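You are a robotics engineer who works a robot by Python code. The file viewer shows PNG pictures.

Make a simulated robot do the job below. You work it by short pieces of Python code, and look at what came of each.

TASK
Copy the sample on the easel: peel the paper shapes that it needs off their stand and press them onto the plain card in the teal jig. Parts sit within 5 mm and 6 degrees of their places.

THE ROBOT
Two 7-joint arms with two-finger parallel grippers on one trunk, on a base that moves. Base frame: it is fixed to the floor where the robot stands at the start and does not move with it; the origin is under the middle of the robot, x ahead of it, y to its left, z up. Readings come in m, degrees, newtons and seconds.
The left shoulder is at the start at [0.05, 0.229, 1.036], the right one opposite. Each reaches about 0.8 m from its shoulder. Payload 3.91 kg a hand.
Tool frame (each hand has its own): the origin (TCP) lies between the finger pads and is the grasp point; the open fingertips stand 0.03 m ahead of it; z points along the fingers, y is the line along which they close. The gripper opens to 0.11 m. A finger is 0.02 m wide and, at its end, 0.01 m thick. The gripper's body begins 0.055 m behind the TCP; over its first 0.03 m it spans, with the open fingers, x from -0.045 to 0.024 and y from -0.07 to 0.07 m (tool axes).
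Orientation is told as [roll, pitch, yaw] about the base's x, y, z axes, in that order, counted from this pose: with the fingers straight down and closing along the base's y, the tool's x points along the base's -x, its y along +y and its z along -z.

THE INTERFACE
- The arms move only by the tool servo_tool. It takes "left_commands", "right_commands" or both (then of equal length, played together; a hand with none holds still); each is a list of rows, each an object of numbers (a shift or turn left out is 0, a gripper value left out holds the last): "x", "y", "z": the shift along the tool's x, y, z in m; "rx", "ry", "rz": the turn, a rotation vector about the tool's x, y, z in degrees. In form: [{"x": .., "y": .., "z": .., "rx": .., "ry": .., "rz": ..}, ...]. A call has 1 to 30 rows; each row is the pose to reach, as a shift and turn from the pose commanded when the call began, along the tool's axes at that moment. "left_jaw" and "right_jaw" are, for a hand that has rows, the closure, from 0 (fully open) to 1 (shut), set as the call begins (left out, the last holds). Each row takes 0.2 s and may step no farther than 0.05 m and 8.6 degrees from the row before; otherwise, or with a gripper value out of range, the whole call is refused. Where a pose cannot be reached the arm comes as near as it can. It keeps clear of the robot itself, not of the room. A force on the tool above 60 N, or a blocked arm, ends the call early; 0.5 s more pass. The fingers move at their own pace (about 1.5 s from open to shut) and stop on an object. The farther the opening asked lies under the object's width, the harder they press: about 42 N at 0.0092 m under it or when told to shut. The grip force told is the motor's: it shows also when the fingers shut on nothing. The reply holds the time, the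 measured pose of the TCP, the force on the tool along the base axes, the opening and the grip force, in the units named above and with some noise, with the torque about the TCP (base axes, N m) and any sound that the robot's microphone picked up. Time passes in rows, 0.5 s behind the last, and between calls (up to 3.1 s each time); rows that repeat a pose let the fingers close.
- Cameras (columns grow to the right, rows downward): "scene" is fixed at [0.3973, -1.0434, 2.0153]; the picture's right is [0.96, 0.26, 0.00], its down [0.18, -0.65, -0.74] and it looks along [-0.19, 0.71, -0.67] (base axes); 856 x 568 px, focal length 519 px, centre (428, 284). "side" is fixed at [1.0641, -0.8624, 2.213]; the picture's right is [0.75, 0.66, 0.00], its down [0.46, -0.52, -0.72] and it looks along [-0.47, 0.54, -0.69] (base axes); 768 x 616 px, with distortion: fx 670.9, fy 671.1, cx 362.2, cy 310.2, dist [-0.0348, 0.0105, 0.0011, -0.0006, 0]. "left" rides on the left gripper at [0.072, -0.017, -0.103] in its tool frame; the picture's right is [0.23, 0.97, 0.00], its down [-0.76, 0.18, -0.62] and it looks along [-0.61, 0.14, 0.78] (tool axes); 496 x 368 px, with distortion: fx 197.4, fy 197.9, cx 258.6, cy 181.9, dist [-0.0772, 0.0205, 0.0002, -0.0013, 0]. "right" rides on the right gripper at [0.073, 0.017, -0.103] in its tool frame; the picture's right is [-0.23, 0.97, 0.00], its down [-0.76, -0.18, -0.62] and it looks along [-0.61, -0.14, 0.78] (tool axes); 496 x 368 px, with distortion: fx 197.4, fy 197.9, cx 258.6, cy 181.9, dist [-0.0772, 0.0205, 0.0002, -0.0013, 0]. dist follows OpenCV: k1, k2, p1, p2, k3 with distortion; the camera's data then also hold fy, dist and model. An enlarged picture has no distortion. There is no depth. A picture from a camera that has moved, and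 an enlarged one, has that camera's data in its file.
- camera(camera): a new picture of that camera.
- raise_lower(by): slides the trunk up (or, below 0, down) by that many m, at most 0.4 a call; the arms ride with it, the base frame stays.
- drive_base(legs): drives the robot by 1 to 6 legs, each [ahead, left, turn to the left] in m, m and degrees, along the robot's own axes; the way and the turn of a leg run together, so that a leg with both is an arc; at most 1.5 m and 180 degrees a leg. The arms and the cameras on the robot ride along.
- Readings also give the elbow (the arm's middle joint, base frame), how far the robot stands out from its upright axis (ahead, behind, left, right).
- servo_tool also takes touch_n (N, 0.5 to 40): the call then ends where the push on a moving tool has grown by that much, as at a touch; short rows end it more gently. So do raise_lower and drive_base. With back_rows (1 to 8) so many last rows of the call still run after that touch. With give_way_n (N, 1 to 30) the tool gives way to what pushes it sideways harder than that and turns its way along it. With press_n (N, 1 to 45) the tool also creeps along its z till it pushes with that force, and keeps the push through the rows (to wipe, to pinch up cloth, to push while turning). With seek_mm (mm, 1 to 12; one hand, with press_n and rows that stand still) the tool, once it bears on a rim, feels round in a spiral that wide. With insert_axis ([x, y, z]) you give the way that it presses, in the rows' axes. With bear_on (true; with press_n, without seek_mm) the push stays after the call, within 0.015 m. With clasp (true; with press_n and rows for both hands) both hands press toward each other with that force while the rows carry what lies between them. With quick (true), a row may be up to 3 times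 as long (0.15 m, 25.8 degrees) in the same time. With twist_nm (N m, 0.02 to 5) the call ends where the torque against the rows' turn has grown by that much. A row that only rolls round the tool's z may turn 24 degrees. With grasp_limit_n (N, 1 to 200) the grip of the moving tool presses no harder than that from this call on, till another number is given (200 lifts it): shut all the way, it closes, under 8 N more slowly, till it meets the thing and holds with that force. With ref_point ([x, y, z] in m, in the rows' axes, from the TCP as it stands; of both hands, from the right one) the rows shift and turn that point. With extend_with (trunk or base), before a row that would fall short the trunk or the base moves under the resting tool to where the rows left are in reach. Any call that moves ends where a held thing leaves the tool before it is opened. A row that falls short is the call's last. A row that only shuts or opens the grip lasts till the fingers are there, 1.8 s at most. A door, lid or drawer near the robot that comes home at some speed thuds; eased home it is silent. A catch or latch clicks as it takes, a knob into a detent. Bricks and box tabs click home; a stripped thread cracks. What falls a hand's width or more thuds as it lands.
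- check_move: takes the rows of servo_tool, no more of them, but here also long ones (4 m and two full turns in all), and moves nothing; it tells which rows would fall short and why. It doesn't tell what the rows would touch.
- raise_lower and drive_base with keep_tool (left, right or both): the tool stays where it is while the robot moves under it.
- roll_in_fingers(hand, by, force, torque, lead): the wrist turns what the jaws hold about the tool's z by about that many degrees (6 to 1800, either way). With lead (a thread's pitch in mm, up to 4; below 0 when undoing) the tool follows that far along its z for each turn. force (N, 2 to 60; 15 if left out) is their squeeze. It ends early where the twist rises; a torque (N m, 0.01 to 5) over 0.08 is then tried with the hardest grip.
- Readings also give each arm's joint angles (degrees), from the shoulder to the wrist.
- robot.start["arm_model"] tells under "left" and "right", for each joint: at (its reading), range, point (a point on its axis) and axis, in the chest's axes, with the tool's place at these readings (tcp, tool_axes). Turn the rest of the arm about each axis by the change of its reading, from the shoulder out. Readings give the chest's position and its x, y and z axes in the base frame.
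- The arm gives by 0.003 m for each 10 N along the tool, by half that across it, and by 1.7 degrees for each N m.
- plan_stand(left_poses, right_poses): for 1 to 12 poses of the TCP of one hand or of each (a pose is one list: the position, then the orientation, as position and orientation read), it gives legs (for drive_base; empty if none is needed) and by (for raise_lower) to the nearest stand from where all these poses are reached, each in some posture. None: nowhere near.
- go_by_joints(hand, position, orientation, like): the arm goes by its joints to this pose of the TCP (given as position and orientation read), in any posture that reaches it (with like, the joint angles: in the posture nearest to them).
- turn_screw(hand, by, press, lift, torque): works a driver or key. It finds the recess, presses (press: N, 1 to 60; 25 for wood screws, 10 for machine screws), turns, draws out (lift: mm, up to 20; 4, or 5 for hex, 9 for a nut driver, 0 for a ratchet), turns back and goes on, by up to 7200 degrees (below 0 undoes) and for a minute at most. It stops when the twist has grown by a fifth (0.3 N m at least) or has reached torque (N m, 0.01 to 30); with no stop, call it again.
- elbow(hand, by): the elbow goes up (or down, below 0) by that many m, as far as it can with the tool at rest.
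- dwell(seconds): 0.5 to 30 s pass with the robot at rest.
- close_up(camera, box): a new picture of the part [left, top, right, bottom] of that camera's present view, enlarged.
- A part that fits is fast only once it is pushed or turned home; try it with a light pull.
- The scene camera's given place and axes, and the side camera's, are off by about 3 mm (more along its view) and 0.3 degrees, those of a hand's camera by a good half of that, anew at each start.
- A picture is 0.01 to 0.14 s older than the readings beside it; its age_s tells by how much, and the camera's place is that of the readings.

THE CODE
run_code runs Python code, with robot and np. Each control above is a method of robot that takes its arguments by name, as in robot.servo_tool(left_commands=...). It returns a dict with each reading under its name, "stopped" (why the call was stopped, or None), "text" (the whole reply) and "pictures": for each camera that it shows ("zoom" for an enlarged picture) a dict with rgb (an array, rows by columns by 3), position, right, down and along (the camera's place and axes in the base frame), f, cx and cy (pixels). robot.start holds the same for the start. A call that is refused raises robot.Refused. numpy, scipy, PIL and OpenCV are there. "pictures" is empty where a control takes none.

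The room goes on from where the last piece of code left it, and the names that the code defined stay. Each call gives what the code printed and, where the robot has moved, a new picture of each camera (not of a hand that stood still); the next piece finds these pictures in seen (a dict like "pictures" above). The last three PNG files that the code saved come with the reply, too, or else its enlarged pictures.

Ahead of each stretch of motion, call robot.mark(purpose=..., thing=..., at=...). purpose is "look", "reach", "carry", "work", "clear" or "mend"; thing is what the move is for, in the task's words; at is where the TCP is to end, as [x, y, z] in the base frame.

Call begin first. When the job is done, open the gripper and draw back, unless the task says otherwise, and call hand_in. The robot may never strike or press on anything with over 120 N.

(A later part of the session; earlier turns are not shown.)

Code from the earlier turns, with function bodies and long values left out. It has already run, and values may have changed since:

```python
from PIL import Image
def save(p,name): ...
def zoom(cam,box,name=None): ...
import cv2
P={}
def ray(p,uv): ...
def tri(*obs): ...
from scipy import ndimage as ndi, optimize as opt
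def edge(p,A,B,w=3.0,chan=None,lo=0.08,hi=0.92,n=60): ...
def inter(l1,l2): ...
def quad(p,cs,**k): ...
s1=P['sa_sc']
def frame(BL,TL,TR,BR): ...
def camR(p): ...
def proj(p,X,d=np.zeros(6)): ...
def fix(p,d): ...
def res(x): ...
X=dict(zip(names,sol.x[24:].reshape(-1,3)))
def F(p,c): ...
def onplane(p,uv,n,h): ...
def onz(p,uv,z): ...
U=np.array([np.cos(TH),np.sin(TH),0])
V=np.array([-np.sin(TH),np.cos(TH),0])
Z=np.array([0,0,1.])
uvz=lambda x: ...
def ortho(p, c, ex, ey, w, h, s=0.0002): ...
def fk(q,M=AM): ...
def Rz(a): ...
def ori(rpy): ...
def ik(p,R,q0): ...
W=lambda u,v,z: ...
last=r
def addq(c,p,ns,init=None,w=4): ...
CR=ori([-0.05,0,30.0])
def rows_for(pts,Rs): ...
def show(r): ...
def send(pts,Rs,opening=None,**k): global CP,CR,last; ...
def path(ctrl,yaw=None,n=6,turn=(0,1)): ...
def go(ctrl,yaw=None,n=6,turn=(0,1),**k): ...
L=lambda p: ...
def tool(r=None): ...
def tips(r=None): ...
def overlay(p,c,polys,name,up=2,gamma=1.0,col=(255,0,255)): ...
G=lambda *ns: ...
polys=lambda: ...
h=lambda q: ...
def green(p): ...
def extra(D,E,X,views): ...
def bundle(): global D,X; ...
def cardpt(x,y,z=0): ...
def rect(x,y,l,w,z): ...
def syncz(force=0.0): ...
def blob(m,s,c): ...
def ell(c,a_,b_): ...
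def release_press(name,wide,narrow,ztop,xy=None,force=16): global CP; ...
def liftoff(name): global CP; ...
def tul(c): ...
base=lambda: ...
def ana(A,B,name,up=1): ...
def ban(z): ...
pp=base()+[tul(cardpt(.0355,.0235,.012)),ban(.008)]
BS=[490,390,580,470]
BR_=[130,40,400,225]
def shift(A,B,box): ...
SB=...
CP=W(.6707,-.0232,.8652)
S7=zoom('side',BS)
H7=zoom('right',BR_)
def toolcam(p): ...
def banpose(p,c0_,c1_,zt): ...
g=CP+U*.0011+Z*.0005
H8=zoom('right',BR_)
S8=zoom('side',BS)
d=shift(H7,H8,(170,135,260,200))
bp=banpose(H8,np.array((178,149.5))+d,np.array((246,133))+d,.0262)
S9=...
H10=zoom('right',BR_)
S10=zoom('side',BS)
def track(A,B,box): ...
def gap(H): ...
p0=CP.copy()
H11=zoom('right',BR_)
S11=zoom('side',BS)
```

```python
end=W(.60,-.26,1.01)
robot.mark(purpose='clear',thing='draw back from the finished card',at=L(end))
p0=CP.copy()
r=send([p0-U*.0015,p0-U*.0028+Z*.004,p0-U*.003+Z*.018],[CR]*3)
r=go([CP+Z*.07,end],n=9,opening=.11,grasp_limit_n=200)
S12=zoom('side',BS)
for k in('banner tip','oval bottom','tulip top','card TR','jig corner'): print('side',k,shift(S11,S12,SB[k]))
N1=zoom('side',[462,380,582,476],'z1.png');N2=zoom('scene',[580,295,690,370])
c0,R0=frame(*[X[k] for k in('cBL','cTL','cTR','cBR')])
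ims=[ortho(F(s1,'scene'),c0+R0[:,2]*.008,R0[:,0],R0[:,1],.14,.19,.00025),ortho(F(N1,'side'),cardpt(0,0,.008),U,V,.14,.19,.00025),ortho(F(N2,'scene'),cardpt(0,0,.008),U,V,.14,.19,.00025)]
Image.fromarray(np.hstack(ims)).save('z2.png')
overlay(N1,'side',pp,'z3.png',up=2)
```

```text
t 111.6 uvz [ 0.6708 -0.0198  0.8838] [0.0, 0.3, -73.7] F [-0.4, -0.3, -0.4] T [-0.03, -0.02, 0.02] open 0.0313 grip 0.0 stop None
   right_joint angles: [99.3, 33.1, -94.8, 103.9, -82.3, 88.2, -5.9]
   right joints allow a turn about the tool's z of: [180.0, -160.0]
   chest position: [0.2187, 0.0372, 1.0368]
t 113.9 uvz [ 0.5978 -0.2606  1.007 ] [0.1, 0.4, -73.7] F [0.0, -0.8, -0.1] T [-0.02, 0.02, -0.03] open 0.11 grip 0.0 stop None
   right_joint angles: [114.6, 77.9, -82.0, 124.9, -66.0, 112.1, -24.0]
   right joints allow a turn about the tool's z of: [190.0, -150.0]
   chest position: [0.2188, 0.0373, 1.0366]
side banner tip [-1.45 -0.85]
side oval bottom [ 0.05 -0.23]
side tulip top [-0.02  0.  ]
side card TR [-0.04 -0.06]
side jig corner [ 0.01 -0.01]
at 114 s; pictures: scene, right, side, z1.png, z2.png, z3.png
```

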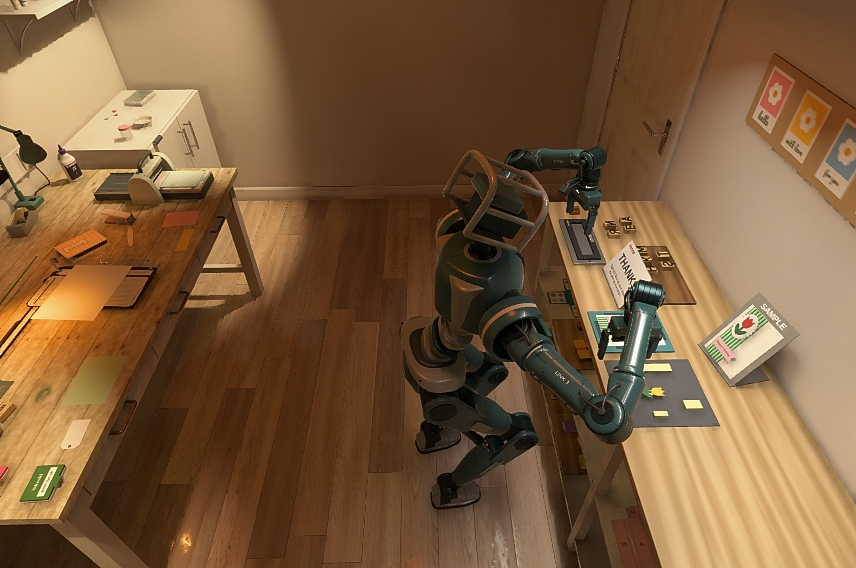

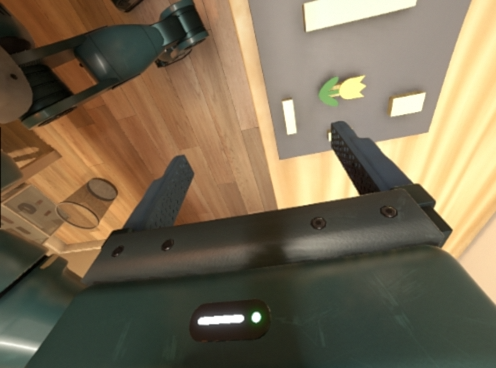

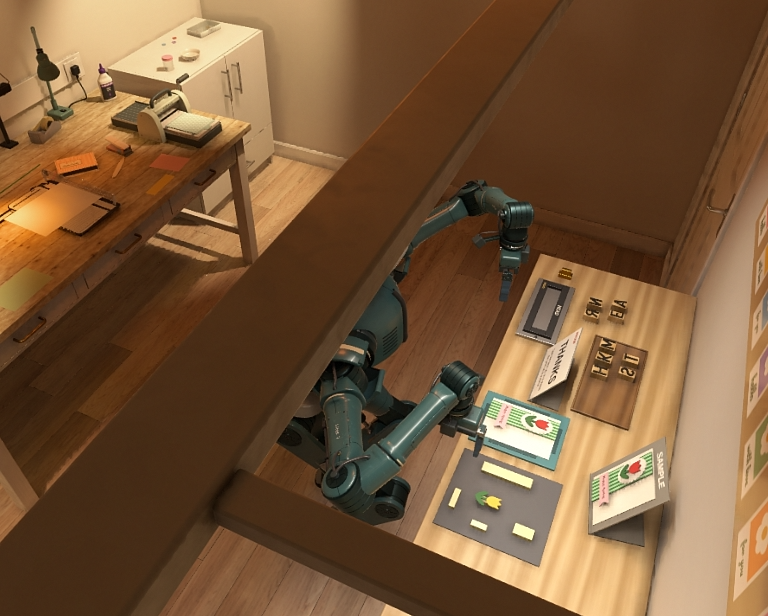

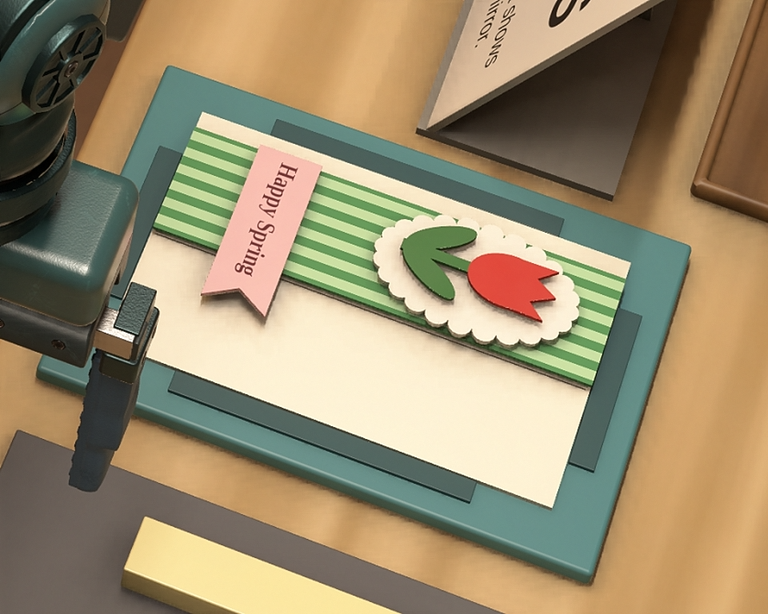

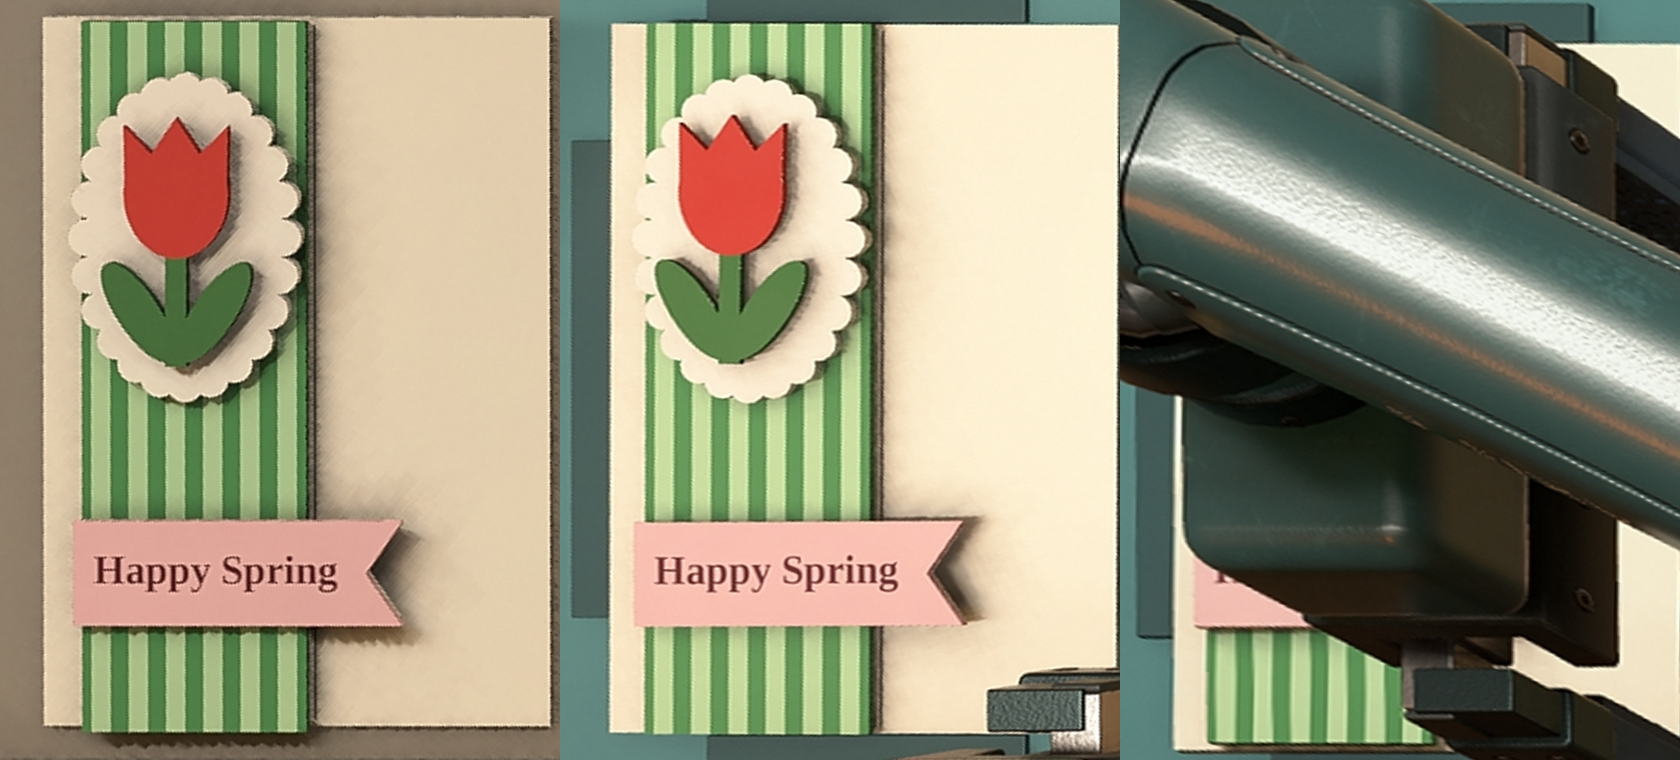

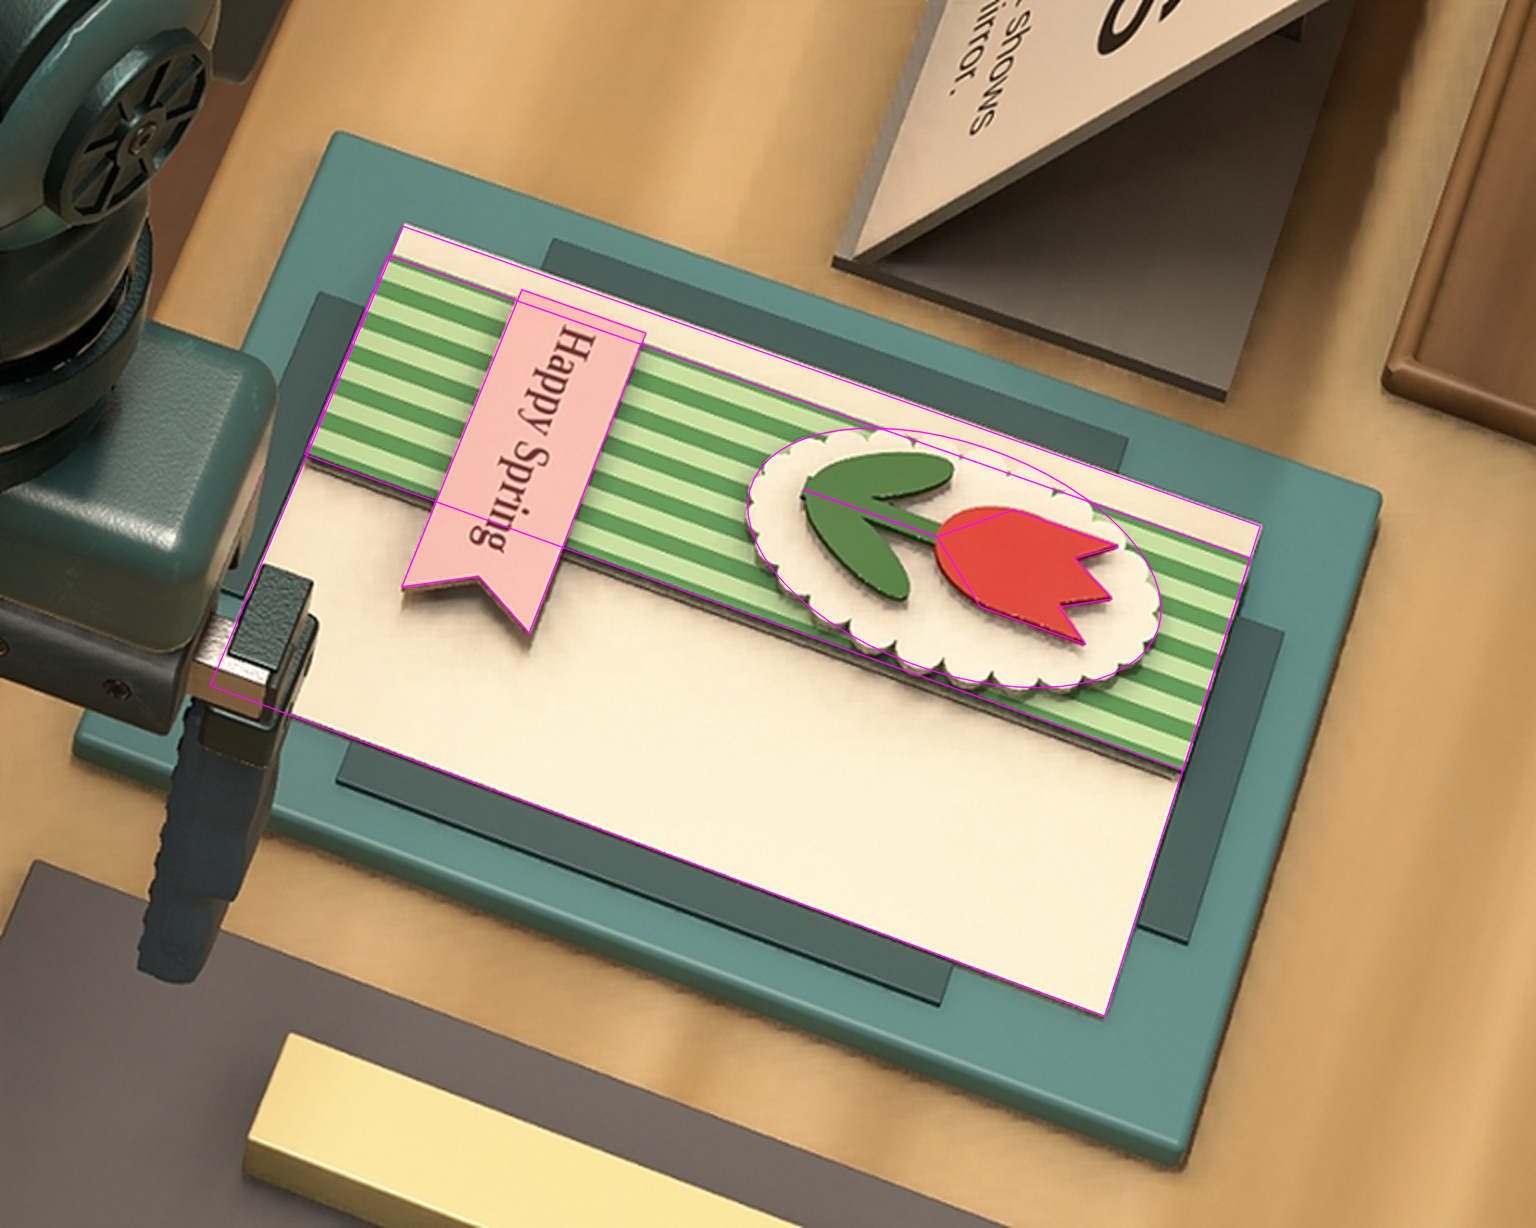

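```python
def norm(p,mode):
    im=np.asarray(p['rgb']).astype(float)+2
    if mode=='text': g=im.mean(2);g=128*g/ndi.gaussian_filter(g,6)
    else: g=300*(im[...,0]-im[...,1])/(im[...,0])+60
    return {'rgb':np.repeat(g[...,None],3,2)}
for bx in((130,165,165,225),(140,145,178,200),(125,195,150,235)):
    print('text',shift(norm(S10,'text'),norm(S11,'text'),bx),shift(norm(S11,'text'),norm(S12,'text'),bx))
cr=lambda p:cv2.resize(np.asarray(p['rgb']).astype(np.uint8)[130:320,90:230],None,fx=4,fy=4,interpolation=cv2.INTER_CUBIC)
Image.fromarray(np.hstack([cr(S11),cr(S12)])).save('z1.png')
for k,c,bx in(('th_si','side',[500,310,620,420]),('sa2_si','side',[585,442,665,530])):
    print(k,shift(P[k],zoom(c,bx),(300,150,460,400)))
```

```text
text [ 0.8  -0.05] [-0.01  0.  ]
text [ 0.82 -0.04] [0. 0.]
text [ 0.79 -0.06] [0.02 0.02]
th_si [ 0.02 -0.01]
sa2_si [ 0. -0.]
at 114 s; pictures: z1.png
```

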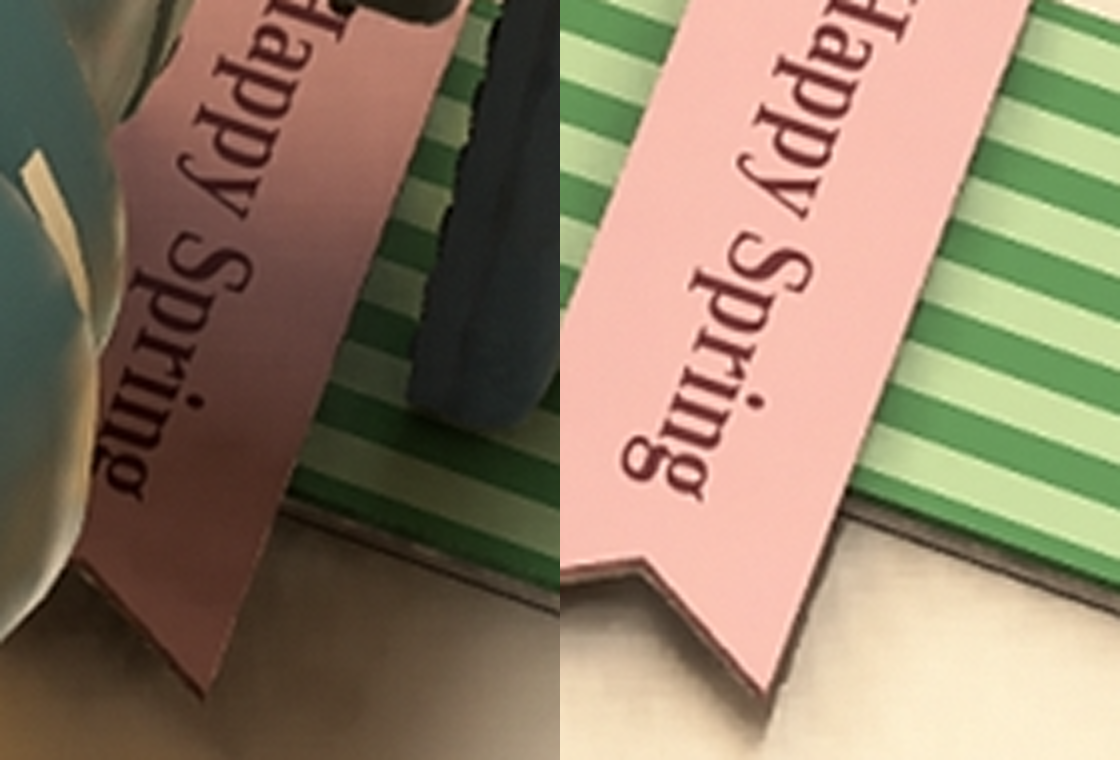

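Request:
hand_in()

```text
Handed in.
```

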